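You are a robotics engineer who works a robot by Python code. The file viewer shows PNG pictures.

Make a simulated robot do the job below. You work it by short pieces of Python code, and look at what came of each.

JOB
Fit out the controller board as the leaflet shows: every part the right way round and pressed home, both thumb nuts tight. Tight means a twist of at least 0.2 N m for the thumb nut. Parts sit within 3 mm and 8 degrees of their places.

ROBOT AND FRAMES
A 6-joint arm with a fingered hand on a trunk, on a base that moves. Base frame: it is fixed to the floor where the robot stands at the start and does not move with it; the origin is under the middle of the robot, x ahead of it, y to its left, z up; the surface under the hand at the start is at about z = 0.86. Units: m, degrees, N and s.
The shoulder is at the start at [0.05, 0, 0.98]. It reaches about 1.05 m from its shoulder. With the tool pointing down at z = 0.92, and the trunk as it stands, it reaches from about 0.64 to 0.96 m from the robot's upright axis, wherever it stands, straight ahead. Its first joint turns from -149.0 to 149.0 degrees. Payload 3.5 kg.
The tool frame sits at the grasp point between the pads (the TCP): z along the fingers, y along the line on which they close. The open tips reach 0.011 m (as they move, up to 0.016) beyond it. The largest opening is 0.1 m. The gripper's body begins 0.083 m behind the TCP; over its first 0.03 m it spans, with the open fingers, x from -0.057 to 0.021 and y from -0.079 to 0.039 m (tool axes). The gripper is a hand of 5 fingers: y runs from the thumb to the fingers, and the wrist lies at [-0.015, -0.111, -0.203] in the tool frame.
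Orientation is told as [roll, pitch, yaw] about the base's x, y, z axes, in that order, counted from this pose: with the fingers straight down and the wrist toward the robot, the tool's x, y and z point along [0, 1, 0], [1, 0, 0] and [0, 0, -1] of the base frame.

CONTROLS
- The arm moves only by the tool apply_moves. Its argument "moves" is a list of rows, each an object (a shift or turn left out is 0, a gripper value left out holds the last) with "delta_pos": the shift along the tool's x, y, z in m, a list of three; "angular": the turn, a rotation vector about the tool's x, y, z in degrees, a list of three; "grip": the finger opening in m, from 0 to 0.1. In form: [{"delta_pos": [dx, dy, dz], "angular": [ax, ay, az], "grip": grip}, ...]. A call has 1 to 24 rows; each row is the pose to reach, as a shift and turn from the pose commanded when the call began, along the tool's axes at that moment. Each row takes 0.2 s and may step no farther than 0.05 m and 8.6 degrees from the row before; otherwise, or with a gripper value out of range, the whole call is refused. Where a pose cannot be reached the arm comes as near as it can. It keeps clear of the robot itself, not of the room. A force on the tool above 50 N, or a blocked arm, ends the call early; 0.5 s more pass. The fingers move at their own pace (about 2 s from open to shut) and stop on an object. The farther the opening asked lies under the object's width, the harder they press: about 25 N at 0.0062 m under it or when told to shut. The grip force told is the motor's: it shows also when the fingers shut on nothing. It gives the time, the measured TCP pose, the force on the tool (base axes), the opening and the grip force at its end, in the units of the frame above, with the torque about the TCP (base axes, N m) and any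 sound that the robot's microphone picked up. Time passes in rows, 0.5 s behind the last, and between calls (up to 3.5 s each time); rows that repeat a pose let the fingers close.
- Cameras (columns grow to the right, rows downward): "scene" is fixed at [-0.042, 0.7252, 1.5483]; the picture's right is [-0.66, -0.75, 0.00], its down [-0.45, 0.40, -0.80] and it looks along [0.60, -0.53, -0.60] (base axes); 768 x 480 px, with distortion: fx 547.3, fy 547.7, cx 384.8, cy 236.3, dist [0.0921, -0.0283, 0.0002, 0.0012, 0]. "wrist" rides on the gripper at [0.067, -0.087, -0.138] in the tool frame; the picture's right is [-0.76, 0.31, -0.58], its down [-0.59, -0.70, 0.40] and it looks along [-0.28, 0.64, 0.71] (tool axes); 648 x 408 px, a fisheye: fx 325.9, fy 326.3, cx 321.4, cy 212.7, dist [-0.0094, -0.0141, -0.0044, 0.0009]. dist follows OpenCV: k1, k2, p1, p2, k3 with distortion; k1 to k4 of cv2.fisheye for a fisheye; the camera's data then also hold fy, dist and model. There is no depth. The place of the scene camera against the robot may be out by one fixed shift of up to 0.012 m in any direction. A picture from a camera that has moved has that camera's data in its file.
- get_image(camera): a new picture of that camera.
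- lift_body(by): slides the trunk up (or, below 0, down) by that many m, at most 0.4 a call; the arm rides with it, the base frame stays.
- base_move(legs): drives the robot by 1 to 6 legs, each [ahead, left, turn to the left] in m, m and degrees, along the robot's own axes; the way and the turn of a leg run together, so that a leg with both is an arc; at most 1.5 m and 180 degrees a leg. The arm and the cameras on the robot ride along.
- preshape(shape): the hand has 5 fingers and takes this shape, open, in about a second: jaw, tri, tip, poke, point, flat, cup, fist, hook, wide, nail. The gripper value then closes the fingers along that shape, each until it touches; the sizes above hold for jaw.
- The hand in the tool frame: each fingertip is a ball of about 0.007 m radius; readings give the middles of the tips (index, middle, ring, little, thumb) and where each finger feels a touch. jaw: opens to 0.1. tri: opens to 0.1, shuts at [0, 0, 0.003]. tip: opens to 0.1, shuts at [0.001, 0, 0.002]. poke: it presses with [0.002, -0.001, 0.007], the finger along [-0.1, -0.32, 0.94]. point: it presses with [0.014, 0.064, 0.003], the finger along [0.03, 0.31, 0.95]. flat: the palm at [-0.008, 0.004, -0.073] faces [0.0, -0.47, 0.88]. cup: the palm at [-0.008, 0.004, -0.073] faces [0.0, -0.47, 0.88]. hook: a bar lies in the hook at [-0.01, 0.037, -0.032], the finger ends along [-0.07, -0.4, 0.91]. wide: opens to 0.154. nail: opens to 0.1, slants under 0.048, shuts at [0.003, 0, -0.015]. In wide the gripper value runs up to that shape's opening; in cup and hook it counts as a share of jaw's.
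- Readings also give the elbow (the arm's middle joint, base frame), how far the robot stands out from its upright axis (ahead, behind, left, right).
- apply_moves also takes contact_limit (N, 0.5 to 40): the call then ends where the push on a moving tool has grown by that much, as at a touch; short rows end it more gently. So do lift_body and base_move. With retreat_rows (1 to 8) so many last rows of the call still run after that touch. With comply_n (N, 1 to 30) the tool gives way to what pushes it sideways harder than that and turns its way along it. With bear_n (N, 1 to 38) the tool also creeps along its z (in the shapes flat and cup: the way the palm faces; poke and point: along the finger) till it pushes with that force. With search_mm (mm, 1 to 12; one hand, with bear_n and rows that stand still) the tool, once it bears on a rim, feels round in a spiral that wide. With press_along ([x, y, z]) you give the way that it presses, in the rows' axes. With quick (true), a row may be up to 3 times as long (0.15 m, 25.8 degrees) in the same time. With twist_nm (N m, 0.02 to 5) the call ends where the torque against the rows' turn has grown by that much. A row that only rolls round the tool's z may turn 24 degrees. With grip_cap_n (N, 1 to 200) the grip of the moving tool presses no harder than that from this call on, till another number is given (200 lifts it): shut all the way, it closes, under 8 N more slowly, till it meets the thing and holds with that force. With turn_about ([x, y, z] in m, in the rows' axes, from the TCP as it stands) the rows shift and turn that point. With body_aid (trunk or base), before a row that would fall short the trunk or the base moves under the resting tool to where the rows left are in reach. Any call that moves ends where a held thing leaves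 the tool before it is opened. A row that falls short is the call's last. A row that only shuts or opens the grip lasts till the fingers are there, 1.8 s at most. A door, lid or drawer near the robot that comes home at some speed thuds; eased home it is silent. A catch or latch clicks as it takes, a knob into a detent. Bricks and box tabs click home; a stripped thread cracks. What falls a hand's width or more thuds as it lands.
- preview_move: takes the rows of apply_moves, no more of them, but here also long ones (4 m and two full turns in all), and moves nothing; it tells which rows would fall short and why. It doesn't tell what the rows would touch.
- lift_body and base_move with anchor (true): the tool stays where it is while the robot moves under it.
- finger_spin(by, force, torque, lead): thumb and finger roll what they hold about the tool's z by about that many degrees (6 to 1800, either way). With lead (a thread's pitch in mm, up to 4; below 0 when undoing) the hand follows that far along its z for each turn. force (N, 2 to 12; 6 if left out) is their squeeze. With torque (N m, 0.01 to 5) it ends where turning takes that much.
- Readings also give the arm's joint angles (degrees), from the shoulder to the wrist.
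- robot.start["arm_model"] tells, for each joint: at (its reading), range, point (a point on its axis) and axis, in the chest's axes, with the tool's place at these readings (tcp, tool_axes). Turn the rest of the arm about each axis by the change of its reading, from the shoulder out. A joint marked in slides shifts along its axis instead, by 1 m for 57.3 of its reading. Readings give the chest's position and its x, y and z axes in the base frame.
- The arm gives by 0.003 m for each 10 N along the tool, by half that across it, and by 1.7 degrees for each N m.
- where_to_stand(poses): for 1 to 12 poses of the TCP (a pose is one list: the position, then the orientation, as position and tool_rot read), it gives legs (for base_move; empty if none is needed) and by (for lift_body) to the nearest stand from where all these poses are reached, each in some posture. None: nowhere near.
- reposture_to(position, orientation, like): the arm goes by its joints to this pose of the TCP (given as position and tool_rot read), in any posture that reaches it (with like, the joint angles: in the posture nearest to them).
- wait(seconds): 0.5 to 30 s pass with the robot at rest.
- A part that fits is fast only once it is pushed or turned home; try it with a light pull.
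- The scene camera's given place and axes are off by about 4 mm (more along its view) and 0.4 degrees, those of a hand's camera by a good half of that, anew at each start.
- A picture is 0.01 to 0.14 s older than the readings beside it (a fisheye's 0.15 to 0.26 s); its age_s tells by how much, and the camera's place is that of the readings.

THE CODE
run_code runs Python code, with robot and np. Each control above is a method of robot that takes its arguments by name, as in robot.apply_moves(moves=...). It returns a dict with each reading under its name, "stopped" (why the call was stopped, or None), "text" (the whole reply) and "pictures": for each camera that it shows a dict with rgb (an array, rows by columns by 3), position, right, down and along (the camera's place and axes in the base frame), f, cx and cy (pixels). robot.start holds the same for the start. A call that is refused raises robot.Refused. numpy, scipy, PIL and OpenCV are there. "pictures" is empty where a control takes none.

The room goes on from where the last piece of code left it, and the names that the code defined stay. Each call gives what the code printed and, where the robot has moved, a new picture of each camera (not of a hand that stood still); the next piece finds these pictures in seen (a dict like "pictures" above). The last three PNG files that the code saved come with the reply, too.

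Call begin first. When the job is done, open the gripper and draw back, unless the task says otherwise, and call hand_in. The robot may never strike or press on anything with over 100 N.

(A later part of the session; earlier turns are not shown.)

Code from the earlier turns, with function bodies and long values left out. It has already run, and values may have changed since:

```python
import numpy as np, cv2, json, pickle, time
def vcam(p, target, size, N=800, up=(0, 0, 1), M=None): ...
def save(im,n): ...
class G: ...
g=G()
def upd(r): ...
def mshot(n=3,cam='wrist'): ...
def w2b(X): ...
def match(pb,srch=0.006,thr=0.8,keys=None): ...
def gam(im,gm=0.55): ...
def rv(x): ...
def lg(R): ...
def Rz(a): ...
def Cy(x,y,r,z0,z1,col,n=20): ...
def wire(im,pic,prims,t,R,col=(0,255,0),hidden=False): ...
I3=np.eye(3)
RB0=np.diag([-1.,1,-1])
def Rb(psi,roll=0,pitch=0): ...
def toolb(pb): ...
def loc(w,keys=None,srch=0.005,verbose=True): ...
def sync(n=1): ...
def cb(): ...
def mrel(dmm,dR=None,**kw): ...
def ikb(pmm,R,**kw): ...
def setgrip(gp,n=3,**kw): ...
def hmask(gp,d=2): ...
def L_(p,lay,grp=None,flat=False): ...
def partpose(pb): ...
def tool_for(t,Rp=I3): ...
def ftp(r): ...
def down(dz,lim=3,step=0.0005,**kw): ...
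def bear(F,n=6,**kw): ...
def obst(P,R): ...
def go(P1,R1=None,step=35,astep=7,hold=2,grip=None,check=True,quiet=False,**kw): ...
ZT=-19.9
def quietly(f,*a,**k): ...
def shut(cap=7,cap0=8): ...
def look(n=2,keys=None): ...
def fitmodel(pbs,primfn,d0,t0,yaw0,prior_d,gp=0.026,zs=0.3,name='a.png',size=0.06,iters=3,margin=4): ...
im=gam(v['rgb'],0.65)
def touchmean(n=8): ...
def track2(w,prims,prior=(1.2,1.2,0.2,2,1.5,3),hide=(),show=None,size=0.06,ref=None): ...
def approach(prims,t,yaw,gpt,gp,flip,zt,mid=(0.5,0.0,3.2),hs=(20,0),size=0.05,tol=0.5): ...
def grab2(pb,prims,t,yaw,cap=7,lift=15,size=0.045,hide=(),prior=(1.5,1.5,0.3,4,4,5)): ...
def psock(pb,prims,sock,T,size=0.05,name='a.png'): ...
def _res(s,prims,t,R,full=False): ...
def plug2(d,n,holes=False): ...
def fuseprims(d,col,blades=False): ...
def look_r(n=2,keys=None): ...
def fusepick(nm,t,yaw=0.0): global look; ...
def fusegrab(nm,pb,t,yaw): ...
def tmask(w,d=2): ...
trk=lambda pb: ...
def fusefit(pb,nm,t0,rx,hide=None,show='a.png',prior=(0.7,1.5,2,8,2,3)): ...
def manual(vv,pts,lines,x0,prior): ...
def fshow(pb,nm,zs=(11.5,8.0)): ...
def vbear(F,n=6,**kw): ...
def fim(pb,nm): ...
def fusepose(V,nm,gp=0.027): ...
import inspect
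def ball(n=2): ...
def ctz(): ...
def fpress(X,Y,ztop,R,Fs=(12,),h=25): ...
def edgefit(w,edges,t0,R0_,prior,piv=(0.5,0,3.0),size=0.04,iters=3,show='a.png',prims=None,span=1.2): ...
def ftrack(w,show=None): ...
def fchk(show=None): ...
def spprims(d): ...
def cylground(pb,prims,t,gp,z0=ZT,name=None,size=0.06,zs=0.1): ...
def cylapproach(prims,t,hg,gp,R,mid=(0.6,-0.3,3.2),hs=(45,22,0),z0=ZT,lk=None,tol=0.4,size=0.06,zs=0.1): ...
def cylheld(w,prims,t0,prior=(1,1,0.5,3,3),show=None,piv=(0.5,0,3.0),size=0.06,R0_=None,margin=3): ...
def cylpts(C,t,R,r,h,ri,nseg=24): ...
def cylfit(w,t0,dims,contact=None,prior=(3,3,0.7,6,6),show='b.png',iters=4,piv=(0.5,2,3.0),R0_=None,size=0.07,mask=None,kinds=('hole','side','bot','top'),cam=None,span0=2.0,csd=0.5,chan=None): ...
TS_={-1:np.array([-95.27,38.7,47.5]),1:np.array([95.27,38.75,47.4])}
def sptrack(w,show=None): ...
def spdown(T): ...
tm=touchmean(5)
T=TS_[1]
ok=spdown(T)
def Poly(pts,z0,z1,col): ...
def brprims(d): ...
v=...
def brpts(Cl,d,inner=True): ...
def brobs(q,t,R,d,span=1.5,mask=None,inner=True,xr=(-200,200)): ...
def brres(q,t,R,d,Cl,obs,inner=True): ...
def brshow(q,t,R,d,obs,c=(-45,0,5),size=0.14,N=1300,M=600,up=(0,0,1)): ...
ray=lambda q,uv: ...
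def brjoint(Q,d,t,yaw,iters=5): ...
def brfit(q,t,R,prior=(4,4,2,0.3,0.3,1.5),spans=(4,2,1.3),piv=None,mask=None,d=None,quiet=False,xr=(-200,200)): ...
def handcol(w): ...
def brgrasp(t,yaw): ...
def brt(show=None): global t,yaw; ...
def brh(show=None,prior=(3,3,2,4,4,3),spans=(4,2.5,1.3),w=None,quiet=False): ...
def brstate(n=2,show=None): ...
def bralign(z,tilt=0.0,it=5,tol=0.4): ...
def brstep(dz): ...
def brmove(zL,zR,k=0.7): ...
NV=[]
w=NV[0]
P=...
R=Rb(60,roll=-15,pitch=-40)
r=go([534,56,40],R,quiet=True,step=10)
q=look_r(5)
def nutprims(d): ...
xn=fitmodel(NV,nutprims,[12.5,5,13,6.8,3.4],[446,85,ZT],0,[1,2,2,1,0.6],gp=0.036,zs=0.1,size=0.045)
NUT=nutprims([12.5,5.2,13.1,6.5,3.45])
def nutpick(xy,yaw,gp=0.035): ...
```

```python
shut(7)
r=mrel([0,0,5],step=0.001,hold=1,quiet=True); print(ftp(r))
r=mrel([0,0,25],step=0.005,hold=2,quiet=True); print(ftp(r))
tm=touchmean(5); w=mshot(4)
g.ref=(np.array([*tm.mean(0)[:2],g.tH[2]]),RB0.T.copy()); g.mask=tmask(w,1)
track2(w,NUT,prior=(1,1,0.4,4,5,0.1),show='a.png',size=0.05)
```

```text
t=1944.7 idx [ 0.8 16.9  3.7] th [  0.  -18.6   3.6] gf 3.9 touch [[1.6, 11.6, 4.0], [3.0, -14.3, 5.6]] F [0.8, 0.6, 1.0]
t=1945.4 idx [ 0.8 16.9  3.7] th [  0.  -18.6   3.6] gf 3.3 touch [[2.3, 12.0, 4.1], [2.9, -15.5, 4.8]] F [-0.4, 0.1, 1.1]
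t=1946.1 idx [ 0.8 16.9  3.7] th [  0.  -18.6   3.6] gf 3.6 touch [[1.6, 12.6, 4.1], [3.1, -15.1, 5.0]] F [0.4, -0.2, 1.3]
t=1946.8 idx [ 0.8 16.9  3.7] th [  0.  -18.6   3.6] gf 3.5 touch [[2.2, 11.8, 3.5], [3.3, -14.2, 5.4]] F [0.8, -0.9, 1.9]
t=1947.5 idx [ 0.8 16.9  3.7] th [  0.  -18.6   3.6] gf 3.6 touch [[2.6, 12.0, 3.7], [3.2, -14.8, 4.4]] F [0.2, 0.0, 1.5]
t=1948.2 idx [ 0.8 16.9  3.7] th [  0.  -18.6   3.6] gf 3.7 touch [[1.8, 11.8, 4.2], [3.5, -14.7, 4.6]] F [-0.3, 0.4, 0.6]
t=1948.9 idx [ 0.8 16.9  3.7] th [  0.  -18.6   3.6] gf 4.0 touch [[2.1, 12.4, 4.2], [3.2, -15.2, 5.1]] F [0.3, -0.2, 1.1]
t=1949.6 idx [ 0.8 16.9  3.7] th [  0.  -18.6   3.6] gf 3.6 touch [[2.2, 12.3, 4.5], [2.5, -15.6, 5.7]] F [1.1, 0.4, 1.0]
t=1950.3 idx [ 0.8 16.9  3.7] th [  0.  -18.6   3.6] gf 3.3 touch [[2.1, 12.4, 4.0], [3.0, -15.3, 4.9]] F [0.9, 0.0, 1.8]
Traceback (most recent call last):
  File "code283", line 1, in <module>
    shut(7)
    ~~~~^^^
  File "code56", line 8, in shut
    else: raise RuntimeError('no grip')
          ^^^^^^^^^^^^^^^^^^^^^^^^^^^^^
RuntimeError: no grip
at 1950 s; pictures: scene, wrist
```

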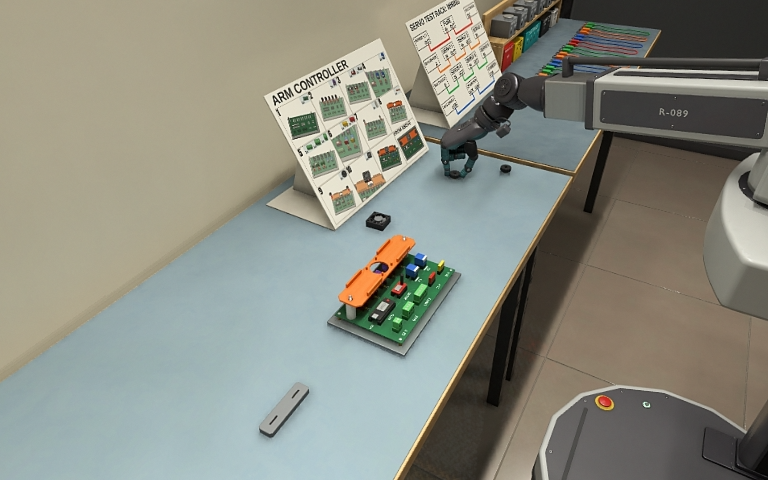

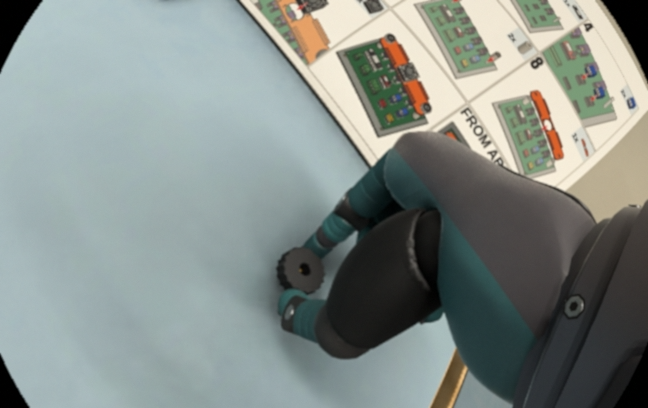

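```python
print(g.r['text'])
w=mshot(4); g.ref=(np.array([2.5,0,12.0]),RB0.T.copy()); g.mask=tmask(w,1)
track2(w,NUT,prior=(2,2,0.3,2,2,0.1),show='a.png',size=0.05)
```

```text
time_s: 1950.3
position: [0.7145, -0.163, 0.8724]
tool_rot: [-0.2, 0.0, 39.0]
wrist_force: [0.9, 0.0, 1.8]
mean force: [0.57, 0.45, 1.35]
ft_torque: [-0.02, -0.01, -0.03]
width: 0.024
grasp_force: 3.3
shape: tip
fingertips: [[0.0008, 0.0169, 0.0037], [-0.0081, -0.0155, -0.0435], [-0.0229, -0.0199, -0.0504], [-0.0319, -0.0166, -0.0574], [0.0, -0.0186, 0.0036]]
touch: [[0.0021, 0.0124, 0.004], -, -, -, [0.003, -0.0153, 0.0049]]
joint angles: [18.8, 77.5, 0.0, 4.4, 28.8, -50.9, -52.1]
elbow: [0.5384, -0.2432, 1.0971]
trunk travel left (down, up): [-0.691, 0.019]
robot x, y, heading: [0.046, -0.2582, 18.8]
stands out: [0.711, 0.331, 0.31, 0.318]
chest position: [0.0462, -0.2583, 1.196]
chest axes: [[0.9465, 0.3227, 0.0007], [-0.3227, 0.9465, -0.0003], [-0.0008, 0.0001, 1.0]]
held dx [-0.04 -0.25  0.13 -0.13  1.89 -0.  ] sd [0.13 0.2  0.28 0.88 0.8  0.1 ] e [2.] t [ 2.75 -0.23 12.06] rot vs nominal [-0.1  1.9 -0. ]
at 1950 s; pictures: a.png
```

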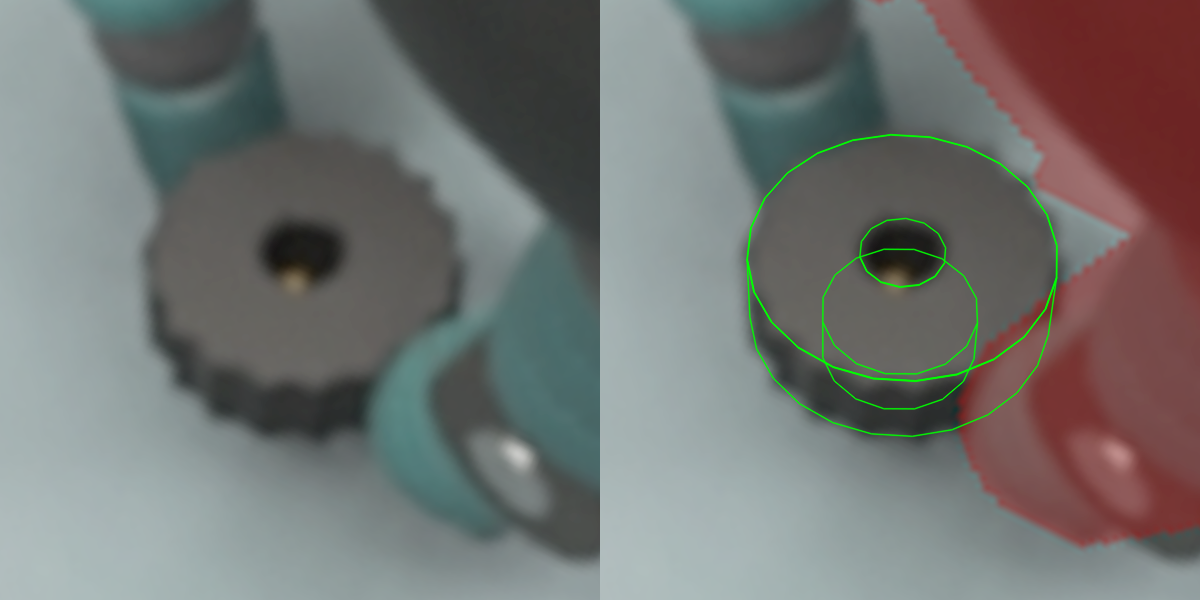

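```python
r=setgrip(0.032,5); print(ftp(r))
def nutcentre(tgt=(0.2,0.0,12.8),gp=0.032,n=4):
    for i in range(n+1):
        w=mshot(3); g.mask=hmask(gp,3); g.ref=(g.tH.copy(),RB0.T.copy()); quietly(track2,w,NUT,prior=(3,3,0.05,0.1,0.1,0.1)); th=g.tH.copy(); print('in tool',th.round(2),ftp(g.r))
        d=th-tgt; 
        if (abs(d[:2]).max()<0.4 and abs(d[2])<0.5) or i==n: return
        z0=w2b(g.p)[2]; Rt=cb()[1]; r=mrel(Rt@d*0.8,hold=3,quiet=True); g.tH[2]+=(w2b(g.p)[2]-z0)*1e3
nutcentre()
```

```text
t=1952.8 idx [ 0.  19.6  4.2] th [ -0.2 -23.    3.5] gf 0.1 touch [None, [3.8, -25.8, 12.5]] F [-0.2, 0.3, 2.1]
in tool [ 2.52  0.13 12.07] t=1952.8 idx [ 0.  19.6  4.2] th [ -0.2 -23.    3.5] gf 0.1 touch [None, [3.8, -25.8, 12.5]] F [-0.2, 0.3, 2.1]
in tool [ 1.21 -0.73 11.07] t=1954.1 idx [ 0.2 22.8  3.9] th [ -0.1 -23.6   3.4] gf 0.0 touch None F [-0.7, 0.4, 0.7]
in tool [-0.02  0.75 13.58] t=1955.0 idx [ 0.2 22.8  3.9] th [ -0.1 -23.6   3.4] gf 0.1 touch None F [0.6, 0.3, -0.8]
in tool [ 0.45 -0.07 12.48] t=1955.9 idx [ 0.2 22.8  3.9] th [ -0.1 -23.6   3.4] gf 0.1 touch None F [0.0, -0.1, 0.0]
at 1956 s; pictures: scene, wrist
```

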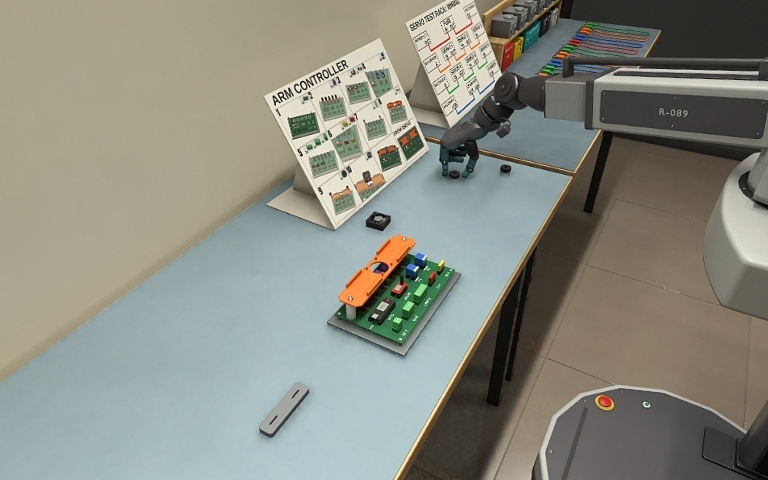

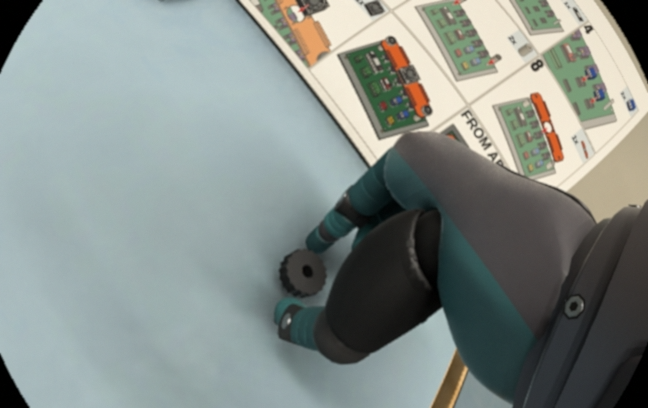

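```python
r=setgrip(0.028,4); print(ftp(r))
r=setgrip(0.0,6,grip_cap_n=6); print(ftp(r))
for i in range(3): r=upd(robot.wait(seconds=0.7)); print(ftp(r))
w=mshot(4); g.ref=(g.tH.copy(),RB0.T.copy()); g.mask=tmask(w,1)
track2(w,NUT,prior=(2,2,0.3,2,2,0.1),show='a.png',size=0.05)
```

```text
t=1956.9 idx [ 0.3 21.1  4. ] th [  0.  -22.2   2.4] gf 0.1 touch None F [0.0, -0.8, 0.9]
t=1958.8 idx [-0.4 17.2  2.2] th [  0.3 -19.4   3.1] gf 5.7 touch [[1.8, 11.8, 3.2], [1.6, -13.1, 3.0]] F [0.1, -0.4, -0.3]
t=1959.5 idx [-0.4 17.2  2.2] th [  0.3 -19.4   3.1] gf 6.7 touch [[2.1, 11.9, 2.7], [1.4, -13.1, 2.9]] F [0.7, -0.1, 0.2]
t=1960.2 idx [-0.4 17.2  2.2] th [  0.3 -19.4   3.1] gf 6.3 touch [[1.7, 12.3, 3.4], [2.4, -13.4, 2.9]] F [-0.4, -0.1, -0.3]
t=1960.9 idx [-0.4 17.2  2.2] th [  0.3 -19.4   3.1] gf 6.3 touch [[2.2, 11.4, 4.0], [2.1, -12.4, 2.4]] F [0.6, 0.3, -0.6]
held dx [ 0.89 -0.21  0.11  0.45  1.67 -0.  ] sd [0.13 0.2  0.28 0.95 0.84 0.1 ] e [2.1] t [ 1.62 -0.35 12.59] rot vs nominal [ 0.5  1.7 -0. ]
at 1961 s; pictures: scene, wrist, a.png
```

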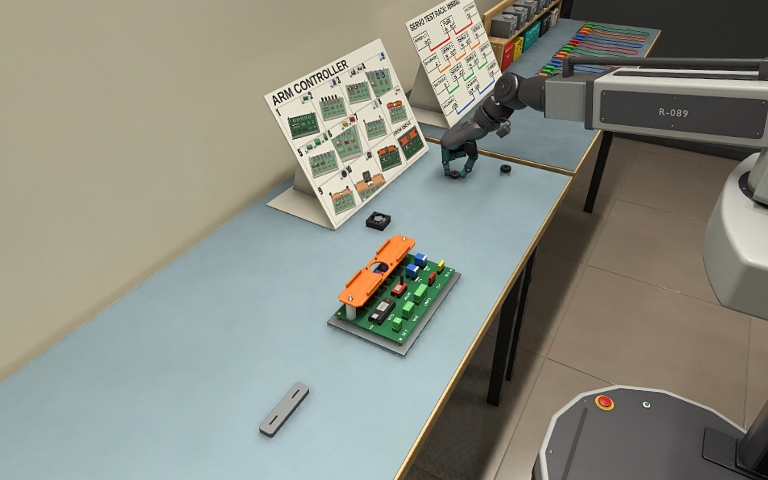

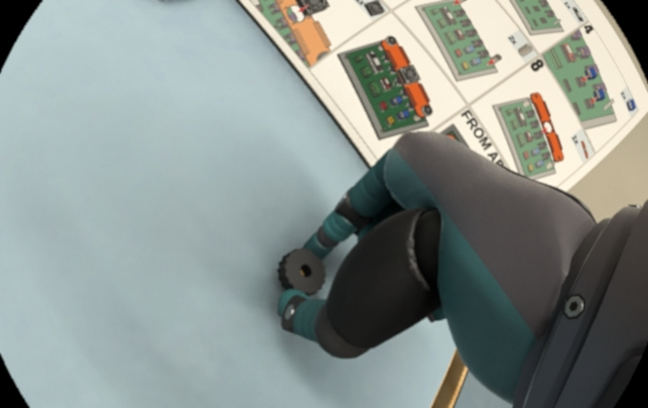

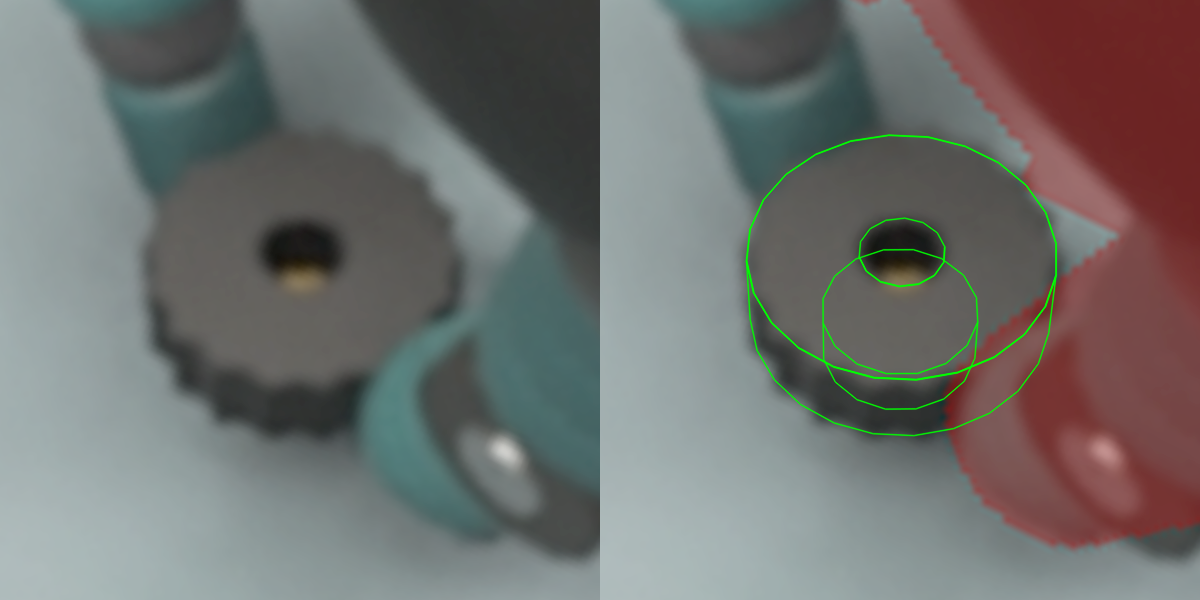

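```python
def nuttrack(w,show=None,pr=(1.5,1.5,0.3,3,3,0.1)):
    g.mask=tmask(w,1); track2(w,NUT,prior=pr,show=show,size=0.05); g.raw=(g.tH.copy(),g.RH.copy())
    B=rv(-np.array(g.nbias)); piv=g.tH+g.RH@[0,0,10.0]; g.RH=B@g.RH; g.tH=piv-g.RH@[0,0,10.0]
g.nbias=(0.3,1.8,0); g.ref=(np.array([1.4,-0.3,12.55]),RB0.T.copy())
nuttrack(w); print(g.tH,lg(g.RH@RB0))
r=mrel([0,0,5],step=0.001,hold=1,quiet=True); print(ftp(r))
r=upd(robot.wait(seconds=1.5)); print(ftp(r)); w=mshot(3); nuttrack(w); print(g.tH,lg(g.RH@RB0))
r=mrel([0,0,20],step=0.004,hold=2,quiet=True); print(ftp(r))
w=mshot(3); nuttrack(w,'a.png'); print(g.tH,lg(g.RH@RB0))
```

```text
held dx [-0.06  0.03  0.1   0.54  1.9  -0.  ] sd [0.13 0.2  0.28 1.01 0.89 0.1 ] e [2.1] t [ 1.66 -0.37 12.61] rot vs nominal [ 0.5  1.9 -0. ]
[ 1.3424 -0.3127 12.6202] [0.2448 0.096  0.0035]
t=1962.4 idx [-0.4 17.2  2.2] th [  0.3 -19.4   3.1] gf 6.2 touch [[2.1, 12.1, 2.9], [2.3, -13.3, 3.3]] F [0.4, 0.1, -0.6]
t=1963.9 idx [-0.4 17.2  2.2] th [  0.3 -19.4   3.1] gf 5.7 touch [[2.4, 11.8, 3.2], [1.9, -13.0, 2.6]] F [-0.2, 0.9, 0.2]
held dx [-0.04  0.    0.09  0.95  1.9   0.  ] sd [0.13 0.2  0.28 0.95 0.88 0.1 ] e [2.1] t [ 1.67 -0.45 12.6 ] rot vs nominal [1.  1.9 0. ]
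[ 1.3573 -0.4017 12.608 ] [0.6513 0.0988 0.0103]
t=1965.6 idx [ 0.  17.2  4.2] th [  1.2 -19.3   3.3] gf 3.1 touch [[2.2, 11.8, 2.6], [2.2, -13.2, 2.9]] F [1.0, 0.1, 1.2]
held dx [ 0.52 -0.18  0.12  1.71  2.1  -0.  ] sd [0.12 0.18 0.27 0.77 0.7  0.1 ] e [2.3] t [ 2.27 -0.76 12.62] rot vs nominal [ 1.7  2.1 -0. ]
[ 1.9546 -0.7104 12.6297] [1.4053 0.2979 0.0192]
at 1966 s; pictures: scene, wrist, a.png
```

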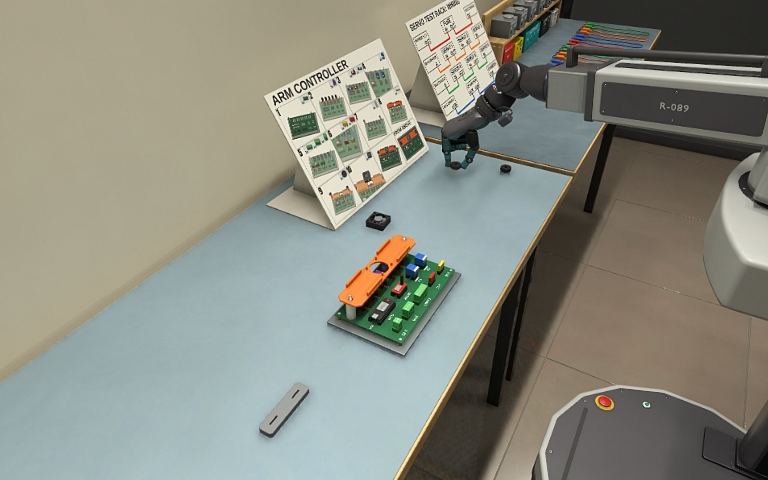

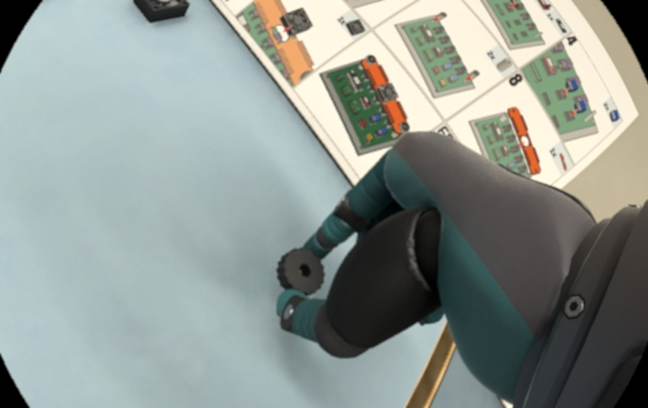

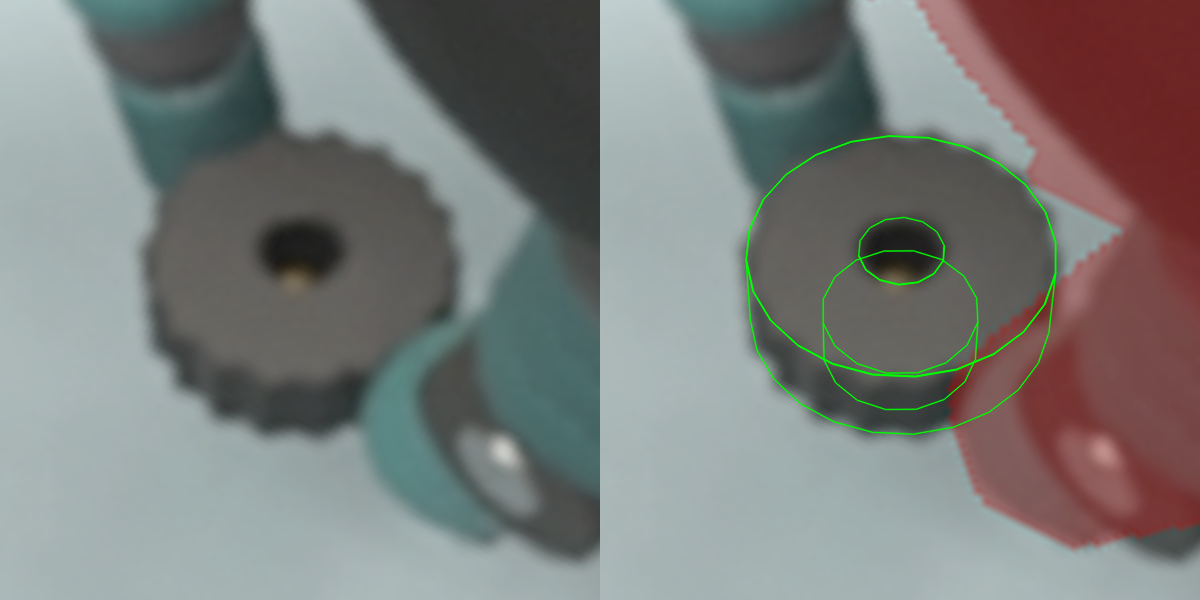

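```python
r=mrel([0,0,-20],step=0.004,hold=1,quiet=True); print(ftp(r))
r=down(8,lim=1.2,step=0.0005); r=bear(1.5,3)
for cap in (2,1): r=setgrip(0.0,2,grip_cap_n=cap)
r=setgrip(0.036,4); print(ftp(r))
r=mrel([0,0,45],step=0.004,contact_limit=3,quiet=True,grip_cap_n=7); print(r['stopped']); sync(1)
r=upd(robot.preshape(shape='tri'))
for gp in (0.020,0.024,0.036):
    r=setgrip(gp,5); print(gp,(np.array(r['fingertips'])*1e3).round(1).tolist())
pb=look_r(3); t=cylground(pb,NUT,[448,87],0.036,-19.5,name='a.png',size=0.05)
```

```text
t=1967.2 idx [ 0.  17.2  4.2] th [  0.4 -18.7   3.1] gf 2.8 touch [[2.1, 11.9, 2.2], [1.0, -13.4, 2.7]] F [-0.3, -0.3, 0.1]
stopped: stopped in row 15: the force on the tool changed by as much as was asked; the commanded po
t=1970.8 idx [-0.5 18.2  4.4] th [  0.7 -18.5   3.2] gf 2.5 touch [[2.2, 13.4, 4.3], [2.7, -12.6, 3.0]] F [-0.2, 0.3, 0.2] Fb [-0.3 -0.1  0.2] []
bear 1.5 t=1971.5 idx [-0.1 16.3  4. ] th [ -0.4 -19.    2.9] gf 2.7 touch [[1.9, 13.5, 2.4], [1.9, -12.8, 3.1]] F [0.3, -0.5, 1.9] mean [0.13, 0.51, 1.35] | []
t=1978.6 idx [-0.1 25.   4.3] th [  0.1 -26.5   2.8] gf 0.0 touch None F [0.5, 0.6, -0.3]
None
0.02 [[8.8, 17.0, 3.8], [-7.5, 17.3, 4.2], [-24.2, -17.3, -41.1], [-33.8, -14.9, -48.7], [-0.4, -18.3, 3.4]]
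0.024 [[9.5, 19.1, 4.2], [-8.1, 19.5, 4.1], [-24.2, -17.3, -41.1], [-33.8, -14.9, -48.7], [0.0, -20.0, 2.8]]
0.036 [[8.6, 25.1, 3.9], [-8.2, 25.1, 3.9], [-24.2, -17.3, -41.1], [-33.8, -14.9, -48.7], [-0.3, -25.8, 2.9]]
cyl [442.37  83.73 -19.57] [0.07 0.09 0.1 ] [2.5] reading
at 1988 s; pictures: scene, wrist, a.png
```

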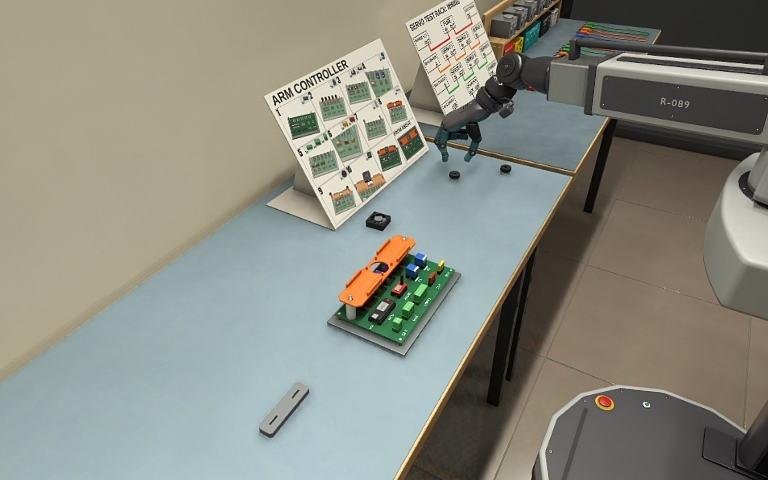

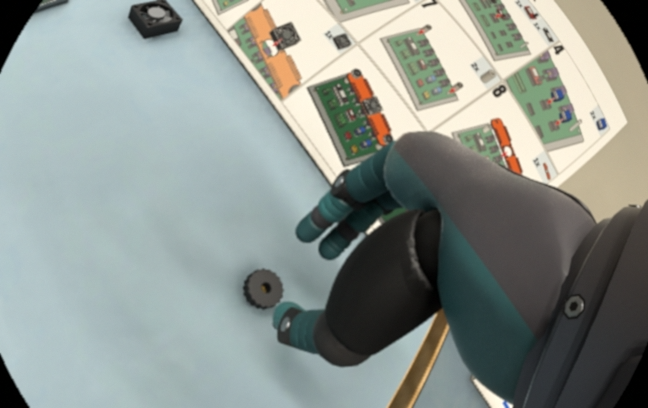

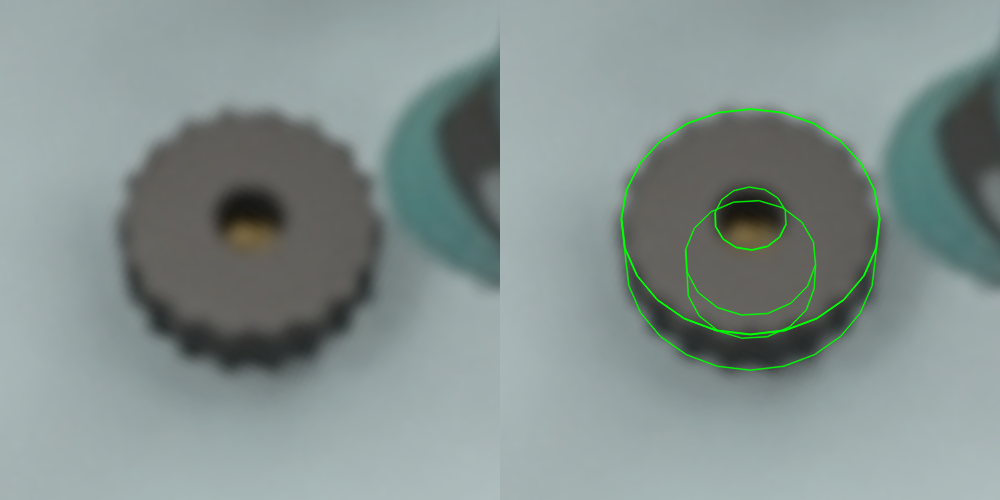

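```python
def nutpick3(xy,yaw,gp=0.035,z0=-19.5):
    R=Rb(yaw); go([xy[0],xy[1],45],R,quiet=True,hold=0,grip=gp)
    pb,t=cylapproach(NUT,xy,12.5,gp,R,mid=(0.2,0.8,3.2),hs=(35,15,0),size=0.05,z0=z0,tol=0.8)
    r=down(7,lim=1.5,step=0.0005); r=bear(2,4); P,Rr=cb(); tc=[a for a in r.get('touch',[]) if a]
    if not tc: r=bear(2.5,4); P,Rr=cb(); tc=[a for a in r['touch'] if a]
    zt=min((P+Rr@(np.array(a)*1e3))[2] for a in tc); print('table at',round(zt,2),tc)
    r=mrel([0,0,1.5],hold=2,quiet=True)
    pb=look_r(3); t=cylground(pb,NUT,t,gp,zt,size=0.05); p,Rt=toolb(pb); g.tH=Rt.T@(t-p*1e3); g.RH=RB0.T.copy()
    nutcentre(tgt=(0.2,0.8,12.9),gp=gp)
nutpick3([442.4,83.7],20)
r=setgrip(0.028,4); print(ftp(r))
r=setgrip(0.0,6,grip_cap_n=7); print(ftp(r))
for i in range(3): r=upd(robot.wait(seconds=0.7)); print(r['grasp_force'],r.get('touch'))
w=mshot(4); g.ref=(g.tH.copy(),RB0.T.copy()); nuttrack(w,'a.png'); print(g.tH,lg(g.RH@RB0))
```

```text
cyl [442.5   84.66 -19.54] [0.07 0.1  0.1 ] [2.2] reading
cyl [442.81  84.67 -19.53] [0.07 0.1  0.1 ] [2.2] reading
cyl [441.94  83.85 -19.56] [0.06 0.1  0.1 ] [2.2] reading
cyl [442.06  84.62 -19.52] [0.06 0.11 0.1 ] [2.4] reading
cyl [442.06  84.62 -19.52] [0.06 0.11 0.1 ] [2.4] reading
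in tool [-0.04  1.24 15.99] t=1993.7 idx [ 8.6 25.1  3.9] th [ -0.1 -25.3   3.4] gf 0.1 touch None F [1.0, 0.0, 0.1]
stopped: stopped in row 10: the force on the tool changed by as much as was asked; the commanded po
t=1996.2 idx [ 8.6 25.1  3.9] th [ -0.2 -26.    3.2] gf 0.0 touch [None, [3.6, -28.2, 12.9]] F [-0.8, 0.2, 0.4] Fb [-0.4 -0.7  0.4] []
bear 2 t=1997.2 idx [ 8.6 25.1  3.9] th [ -0.6 -24.1   2.9] gf 0.0 touch [None, [3.9, -27.9, 12.0]] F [0.2, 0.0, 2.0] mean [-0.11, 0.32, 1.54] | []
table at -20.18 [[0.0039, -0.0279, 0.012]]
cyl [442.61  84.22 -20.21] [0.07 0.11 0.1 ] [2.5] reading
in tool [-0.64  2.01 12.29] t=1998.1 idx [ 8.6 25.1  3.9] th [ -0.5 -25.6   2.7] gf 0.0 touch None F [0.1, 0.5, -0.3]
in tool [ 0.86  0.29 13.3 ] t=1999.0 idx [ 8.6 25.1  3.9] th [  0.1 -25.6   2.8] gf 0.0 touch None F [0.0, 0.2, 0.1]
in tool [-0.43  1.89 14.3 ] t=1999.9 idx [ 8.6 25.1  3.9] th [  0.1 -25.6   2.8] gf 0.0 touch None F [0.6, -0.4, 0.6]
in tool [ 0.24  0.77 12.9 ] t=2000.8 idx [ 8.6 25.1  3.9] th [  0.1 -25.6   2.8] gf 0.1 touch [None, [4.0, -28.1, 11.7]] F [-0.8, 0.5, 0.9]
t=2002.6 idx [ 8.9 21.4  4.3] th [  0.4 -23.7   3.1] gf 0.1 touch [None, [3.9, -24.3, 11.7]] F [0.6, 0.4, 1.5]
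t=2004.5 idx [ 8.8 16.8  3.1] th [ -0.5 -16.6   3.3] gf 5.1 touch [[7.0, 11.3, 4.6], [1.6, -12.1, 3.8]] F [0.3, -0.5, 0.7]
5.2 [[0.0073, 0.0122, 0.0034], [-0.0082, 0.0114, 0.0061], None, None, [0.0019, -0.0123, 0.0041]]
4.8 [[0.0073, 0.0114, 0.0034], [-0.0079, 0.011, 0.0063], None, None, [0.0022, -0.0131, 0.0039]]
4.8 [[0.0077, 0.0121, 0.0041], [-0.0084, 0.0103, 0.0054], None, None, [0.0018, -0.0129, 0.0038]]
held dx [1.1  0.16 0.03 0.33 2.3  0.  ] sd [0.14 0.21 0.28 1.14 1.   0.1 ] e [2.] t [ 1.73  0.87 12.94] rot vs nominal [0.3 2.3 0. ]
[ 1.4173  0.9255 12.9455] [ 0.0333  0.4972 -0.0006]
at 2007 s; pictures: scene, wrist, a.png
```

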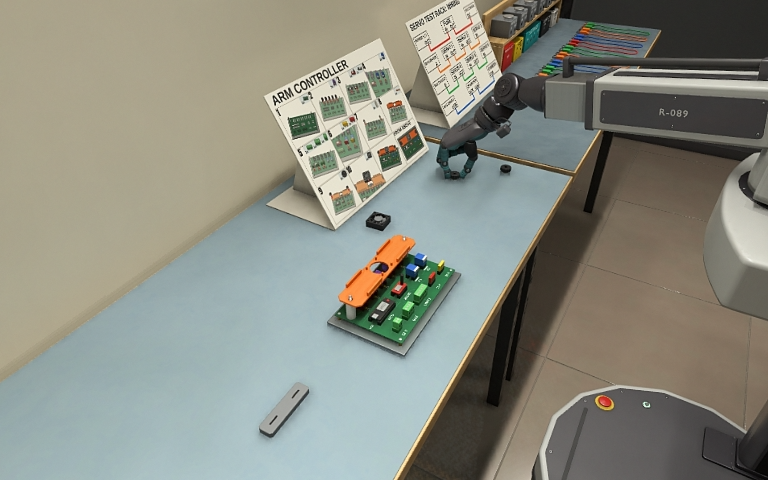

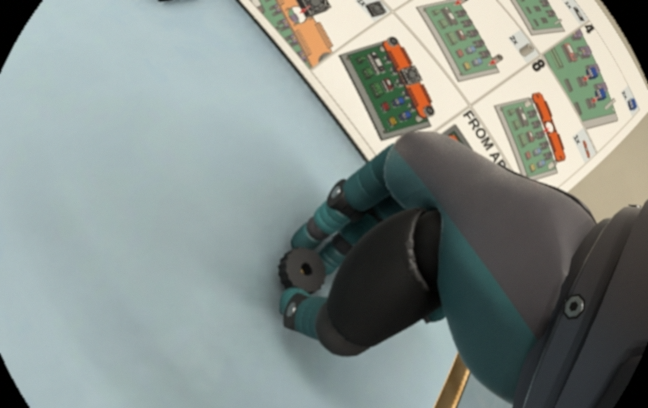

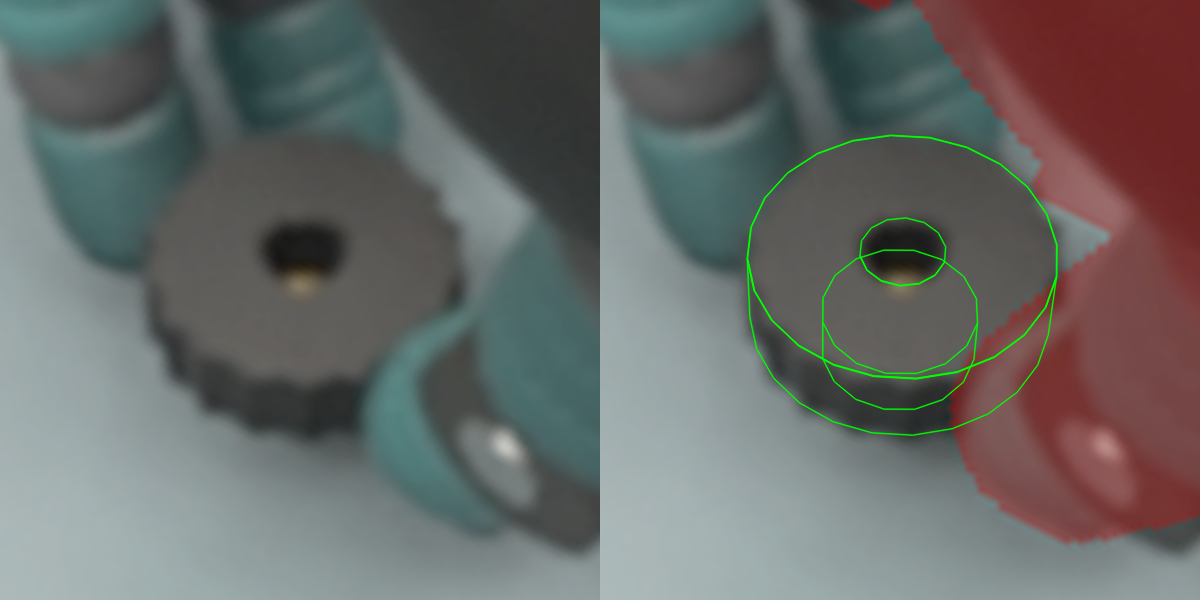

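```python
g.ref=(np.array([1.5,0.5,12.2]),RB0.T.copy())
def nst(show=None):
    w=mshot(3); quietly(nuttrack,w,show); r=g.r; print(g.tH.round(2),lg(g.RH@RB0).round(1),'gf',r['grasp_force'],[None if a is None else (np.array(a)*1e3).round(1).tolist() for a in r.get('touch',[None]*5)],(np.array(r['fingertips'])[[0,1,4]]*1e3).round(1).tolist())
nst()
r=mrel([0,0,5],step=0.001,hold=1,quiet=True); nst()
r=upd(robot.wait(seconds=1.5)); nst()
r=mrel([0,0,15],step=0.004,hold=2,quiet=True); nst()
r=upd(robot.wait(seconds=3)); nst('a.png')
```

```text
[ 1.71  0.45 12.22] [0.2 0.5 0. ] gf 4.8 [[7.7, 12.1, 4.1], [-8.4, 10.3, 5.4], None, None, [1.8, -12.9, 3.8]] [[8.8, 16.8, 3.1], [-9.1, 14.3, 3.8], [-0.5, -16.6, 3.3]]
[ 1.46  0.26 12.22] [0.8 0.4 0. ] gf 4.8 [[7.8, 11.9, 3.6], [-7.3, 8.7, 3.4], None, None, [0.8, -12.3, 3.2]] [[8.1, 16.8, 3.6], [-9.1, 14.3, 3.8], [-1.3, -18.3, 3.6]]
[ 1.42  0.15 12.22] [1.2 0.2 0. ] gf 4.6 [[7.0, 12.0, 4.3], [-7.1, 8.7, 3.9], None, None, [1.0, -12.0, 2.7]] [[8.1, 16.8, 3.6], [-9.1, 14.3, 3.8], [-1.3, -18.3, 3.6]]
[ 1.27 -0.04 12.23] [ 0.9 -1.3  0. ] gf 5.3 [[6.7, 10.8, 4.4], [-6.4, 9.2, 3.7], None, None, [1.3, -12.4, 2.8]] [[7.5, 16.1, 3.6], [-9.2, 14.4, 2.8], [-1.3, -18.3, 3.6]]
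[ 1.74  0.06 12.25] [ 0.7 -0.   0. ] gf 4.5 [[6.8, 10.4, 4.2], [-6.3, 9.7, 3.1], None, None, [2.1, -11.6, 2.7]] [[8.2, 17.7, 4.4], [-9.8, 14.2, 4.3], [0.2, -18.2, 2.9]]
at 2014 s; pictures: scene, wrist, a.png
```

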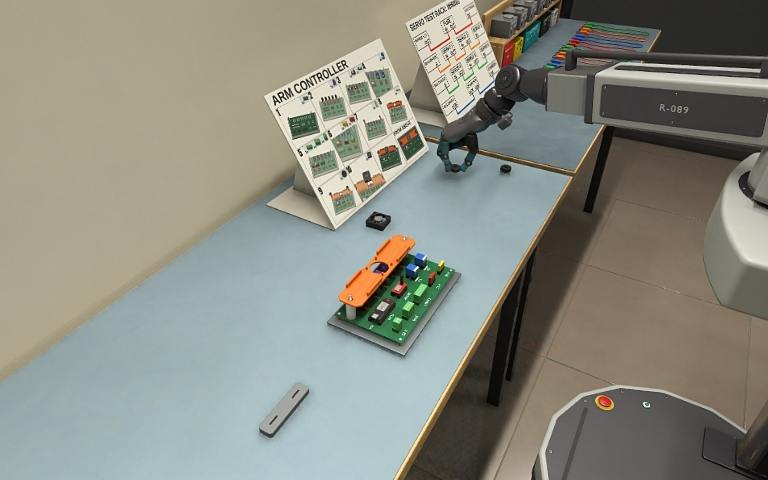

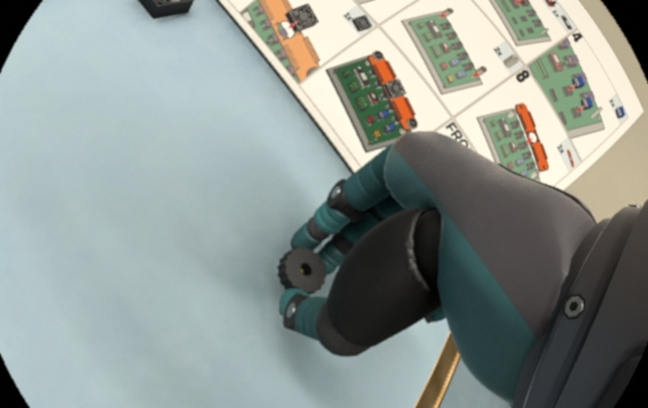

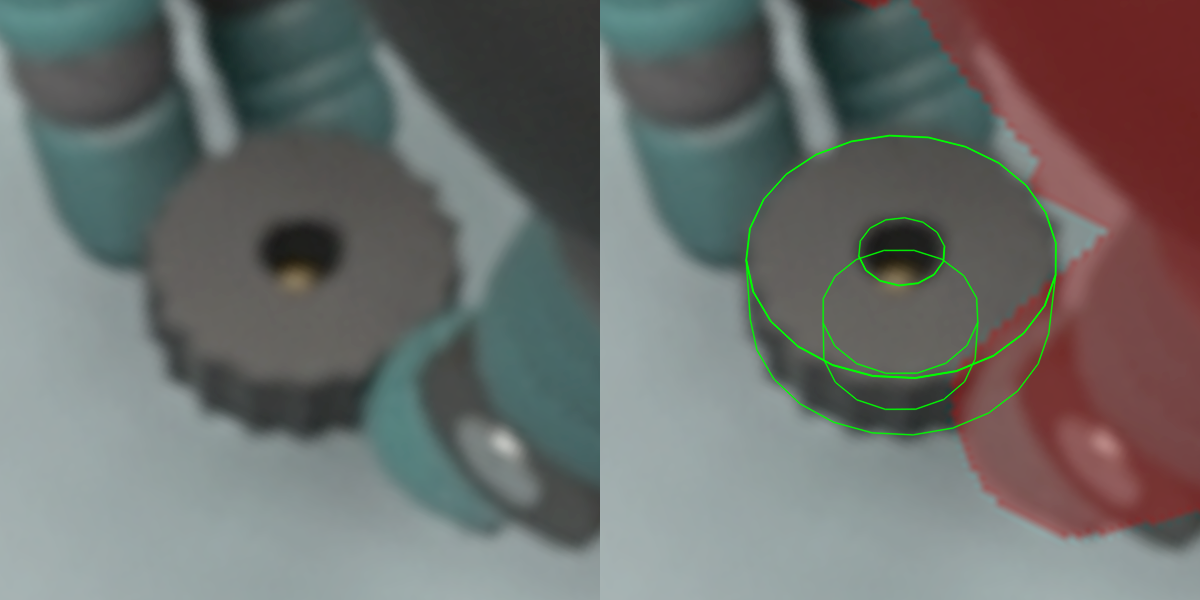

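```python
sync(1); P0,R0_=cb()
r=go([200,40,P0[2]+5],R0_,quiet=True,step=20,hold=1); nst()
r=go([190,40,90],R0_,quiet=True,step=15,hold=0)
T=TS_[-1]; YN=50
P,R=tool_for(T+[0,0,25],Rz(YN)); print(ikb(P,R)); r=go(P,R,quiet=True,step=20); nst()
pb=look(3); print(pb['ok']); quietly(nuttrack,pb); print(partpose(pb)[0],lg(partpose(pb)[1]))
STP=[L_(Cy(0,0,2.5,-8,0,(200,200,200),14),1,'stud')]
v=vcam(pb,(T+[0,0,10])*1e-3,0.06,700); im=gam(v['rgb'],0.8); save(np.hstack([im,wire(im.copy(),v,STP,T*1e-3,I3)]),'a.png')
```

```text
Traceback (most recent call last):
  File "code291", line 2, in <module>
    r=go([200,40,P0[2]+5],R0_,quiet=True,step=20,hold=1); nst()
RuntimeError: out of reach {'yaw': 8.4, 'el': -11.5, 'L': 0.484, 'bend': 42.6, 'ok': False}
at 2014 s; pictures: none, as the robot has not moved
```

```python
YN=50; print(obst(np.array([190,55,20.]),Rb(YN)),[ikb(np.array([x,60,20.]),Rb(YN))['L'] for x in (400,300,200)])
r=go([330,65,P0[2]+5],Rb(YN),quiet=True,step=20,hold=0); r=go([200,55,P0[2]+8],Rb(YN),quiet=True,step=20,hold=1); nst()
r=go([190,50,90],Rb(YN),quiet=True,step=15,hold=0)
T=TS_[-1]
P,R=tool_for(T+[0,0,25],Rz(YN)); print(ikb(P,R)); r=go(P,R,quiet=True,step=20); nst()
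pb=look(3); print(pb['ok']); quietly(nuttrack,pb); print(partpose(pb)[0],lg(partpose(pb)[1]))
STP=[L_(Cy(0,0,2.5,-8,0,(200,200,200),14),1,'stud')]
v=vcam(pb,(T+[0,0,10])*1e-3,0.06,700); im=gam(v['rgb'],0.8); save(np.hstack([im,wire(im.copy(),v,STP,T*1e-3,I3)]),'a.png')
```

```text
86.85213637885192 [0.564, 0.541, 0.537]
[ 2.34  0.05 12.2 ] [1.1 0.7 0. ] gf 5.4 [[8.6, 11.3, 4.0], [-6.0, 9.4, 4.2], None, None, [2.0, -11.5, 2.8]] [[9.3, 17.0, 4.9], [-9.8, 14.2, 4.3], [0.6, -17.0, 3.0]]
{'yaw': 32.3, 'el': -2.8, 'L': 0.598, 'bend': 51.1, 'ok': True}
[ 1.79 -0.11 12.47] [2.6 2.1 0. ] gf 7.6 [[7.1, 11.0, 3.6], [-7.5, 8.6, 4.1], None, None, [1.6, -12.4, 3.4]] [[8.2, 16.3, 3.0], [-9.8, 14.2, 4.3], [-0.8, -17.3, 2.4]]
False
[-93.9277  37.5923  73.6149] [-2.4297  0.6535 49.9951]
at 2023 s; pictures: scene, wrist, a.png
```

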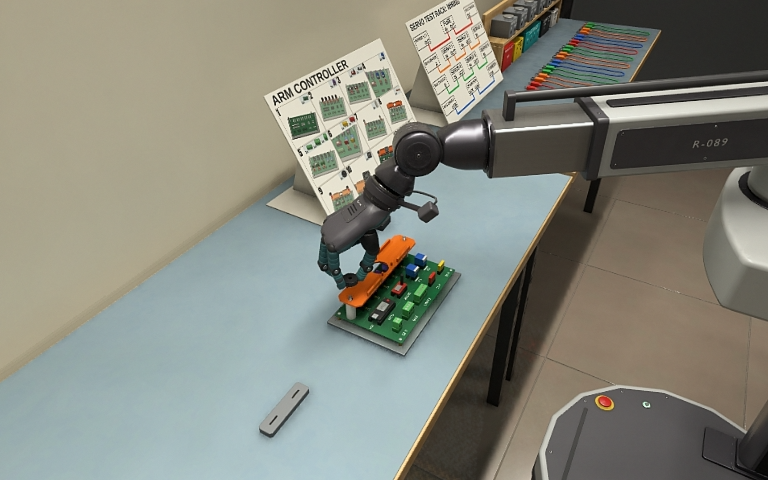

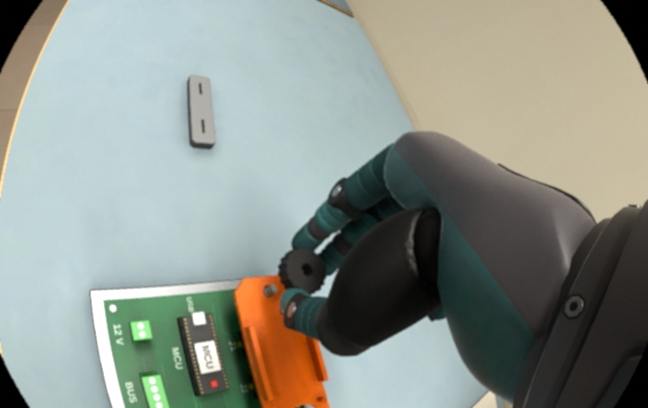

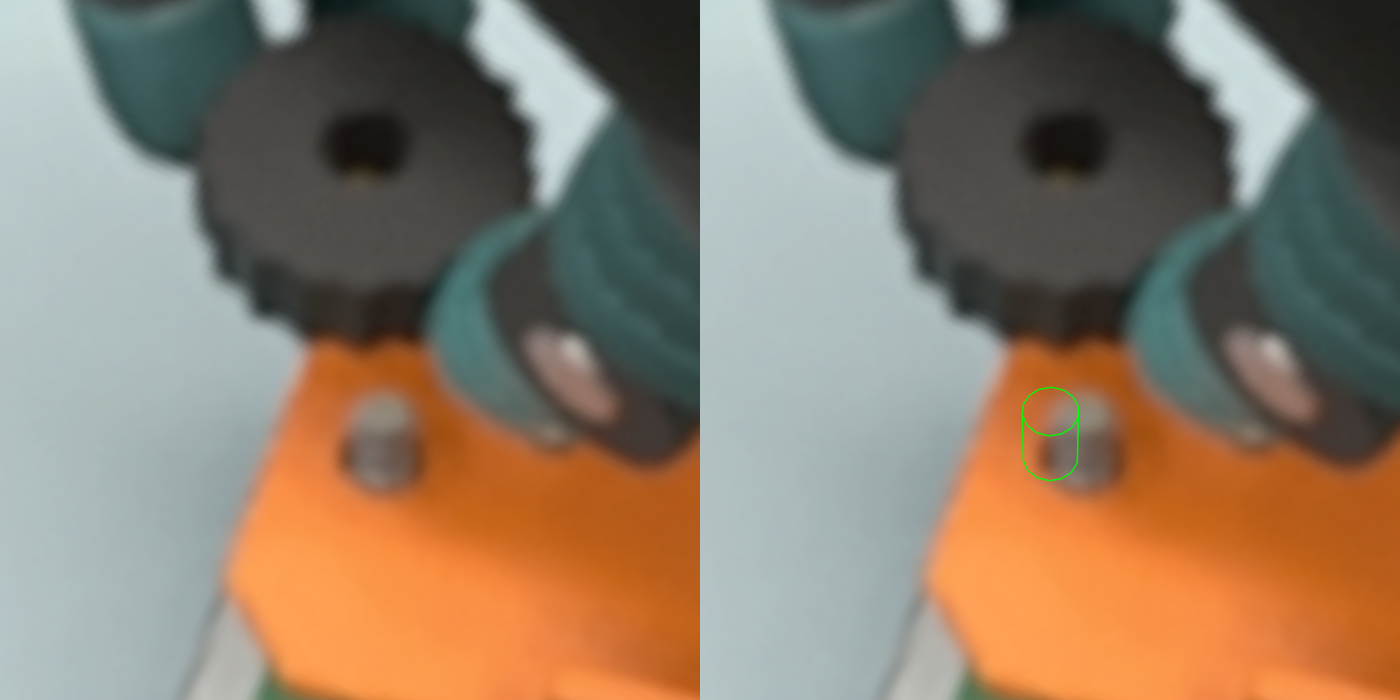

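```python
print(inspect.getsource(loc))
YN=5; P,R=tool_for(T+[0,0,25],Rz(YN)); R=Rb(YN); r=go(P,R,quiet=True,step=20); nst()
w=mshot(3); pb,ok=loc(w,None,srch=0.007,verbose=True); print(ok); pb['ok']=ok; quietly(nuttrack,pb); print(partpose(pb)[0],lg(partpose(pb)[1]))
v=vcam(pb,(T+[0,0,10])*1e-3,0.06,700); im=gam(v['rgb'],0.8); save(np.hstack([im,wire(im.copy(),v,STP,T*1e-3,I3)]),'a.png')
```

```text
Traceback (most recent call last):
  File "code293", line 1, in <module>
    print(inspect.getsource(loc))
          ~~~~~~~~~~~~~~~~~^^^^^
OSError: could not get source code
at 2023 s; pictures: none, as the robot has not moved
```

```python
YN=5; P,R=tool_for(T+[0,0,25],Rz(YN)); R=Rb(YN); r=go(P,R,quiet=True,step=20); nst()
w=mshot(3); pb,ok=loc(w,None,srch=0.007,verbose=True); print(ok); pb['ok']=ok; quietly(nuttrack,pb); print(partpose(pb)[0],lg(partpose(pb)[1]))
v=vcam(pb,(T+[0,0,10])*1e-3,0.06,700); im=gam(v['rgb'],0.8); save(np.hstack([im,wire(im.copy(),v,STP,T*1e-3,I3)]),'a.png')
print({k:round(v[1],2) for k,v in match(pb,0.007,0.6).items()})
```

```text
[ 1.89 -0.21 12.38] [2.3 2.1 0. ] gf 7.0 [[7.1, 10.6, 3.8], [-6.1, 9.7, 3.4], None, None, [0.1, -12.0, 3.3]] [[9.7, 15.7, 3.6], [-8.5, 14.4, 4.0], [-1.5, -17.2, 3.4]]
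few landmarks 2
False
[-94.8005  36.2061  74.0877] [-2.2653  1.9337  4.8422]
{'TL': 0.66, 'J1': 0.69, 'J2': 0.61, 'J3': 0.71, 'J4': 0.71, 'USB': 0.97, 'MCU': 0.97}
at 2025 s; pictures: scene, wrist, a.png
```

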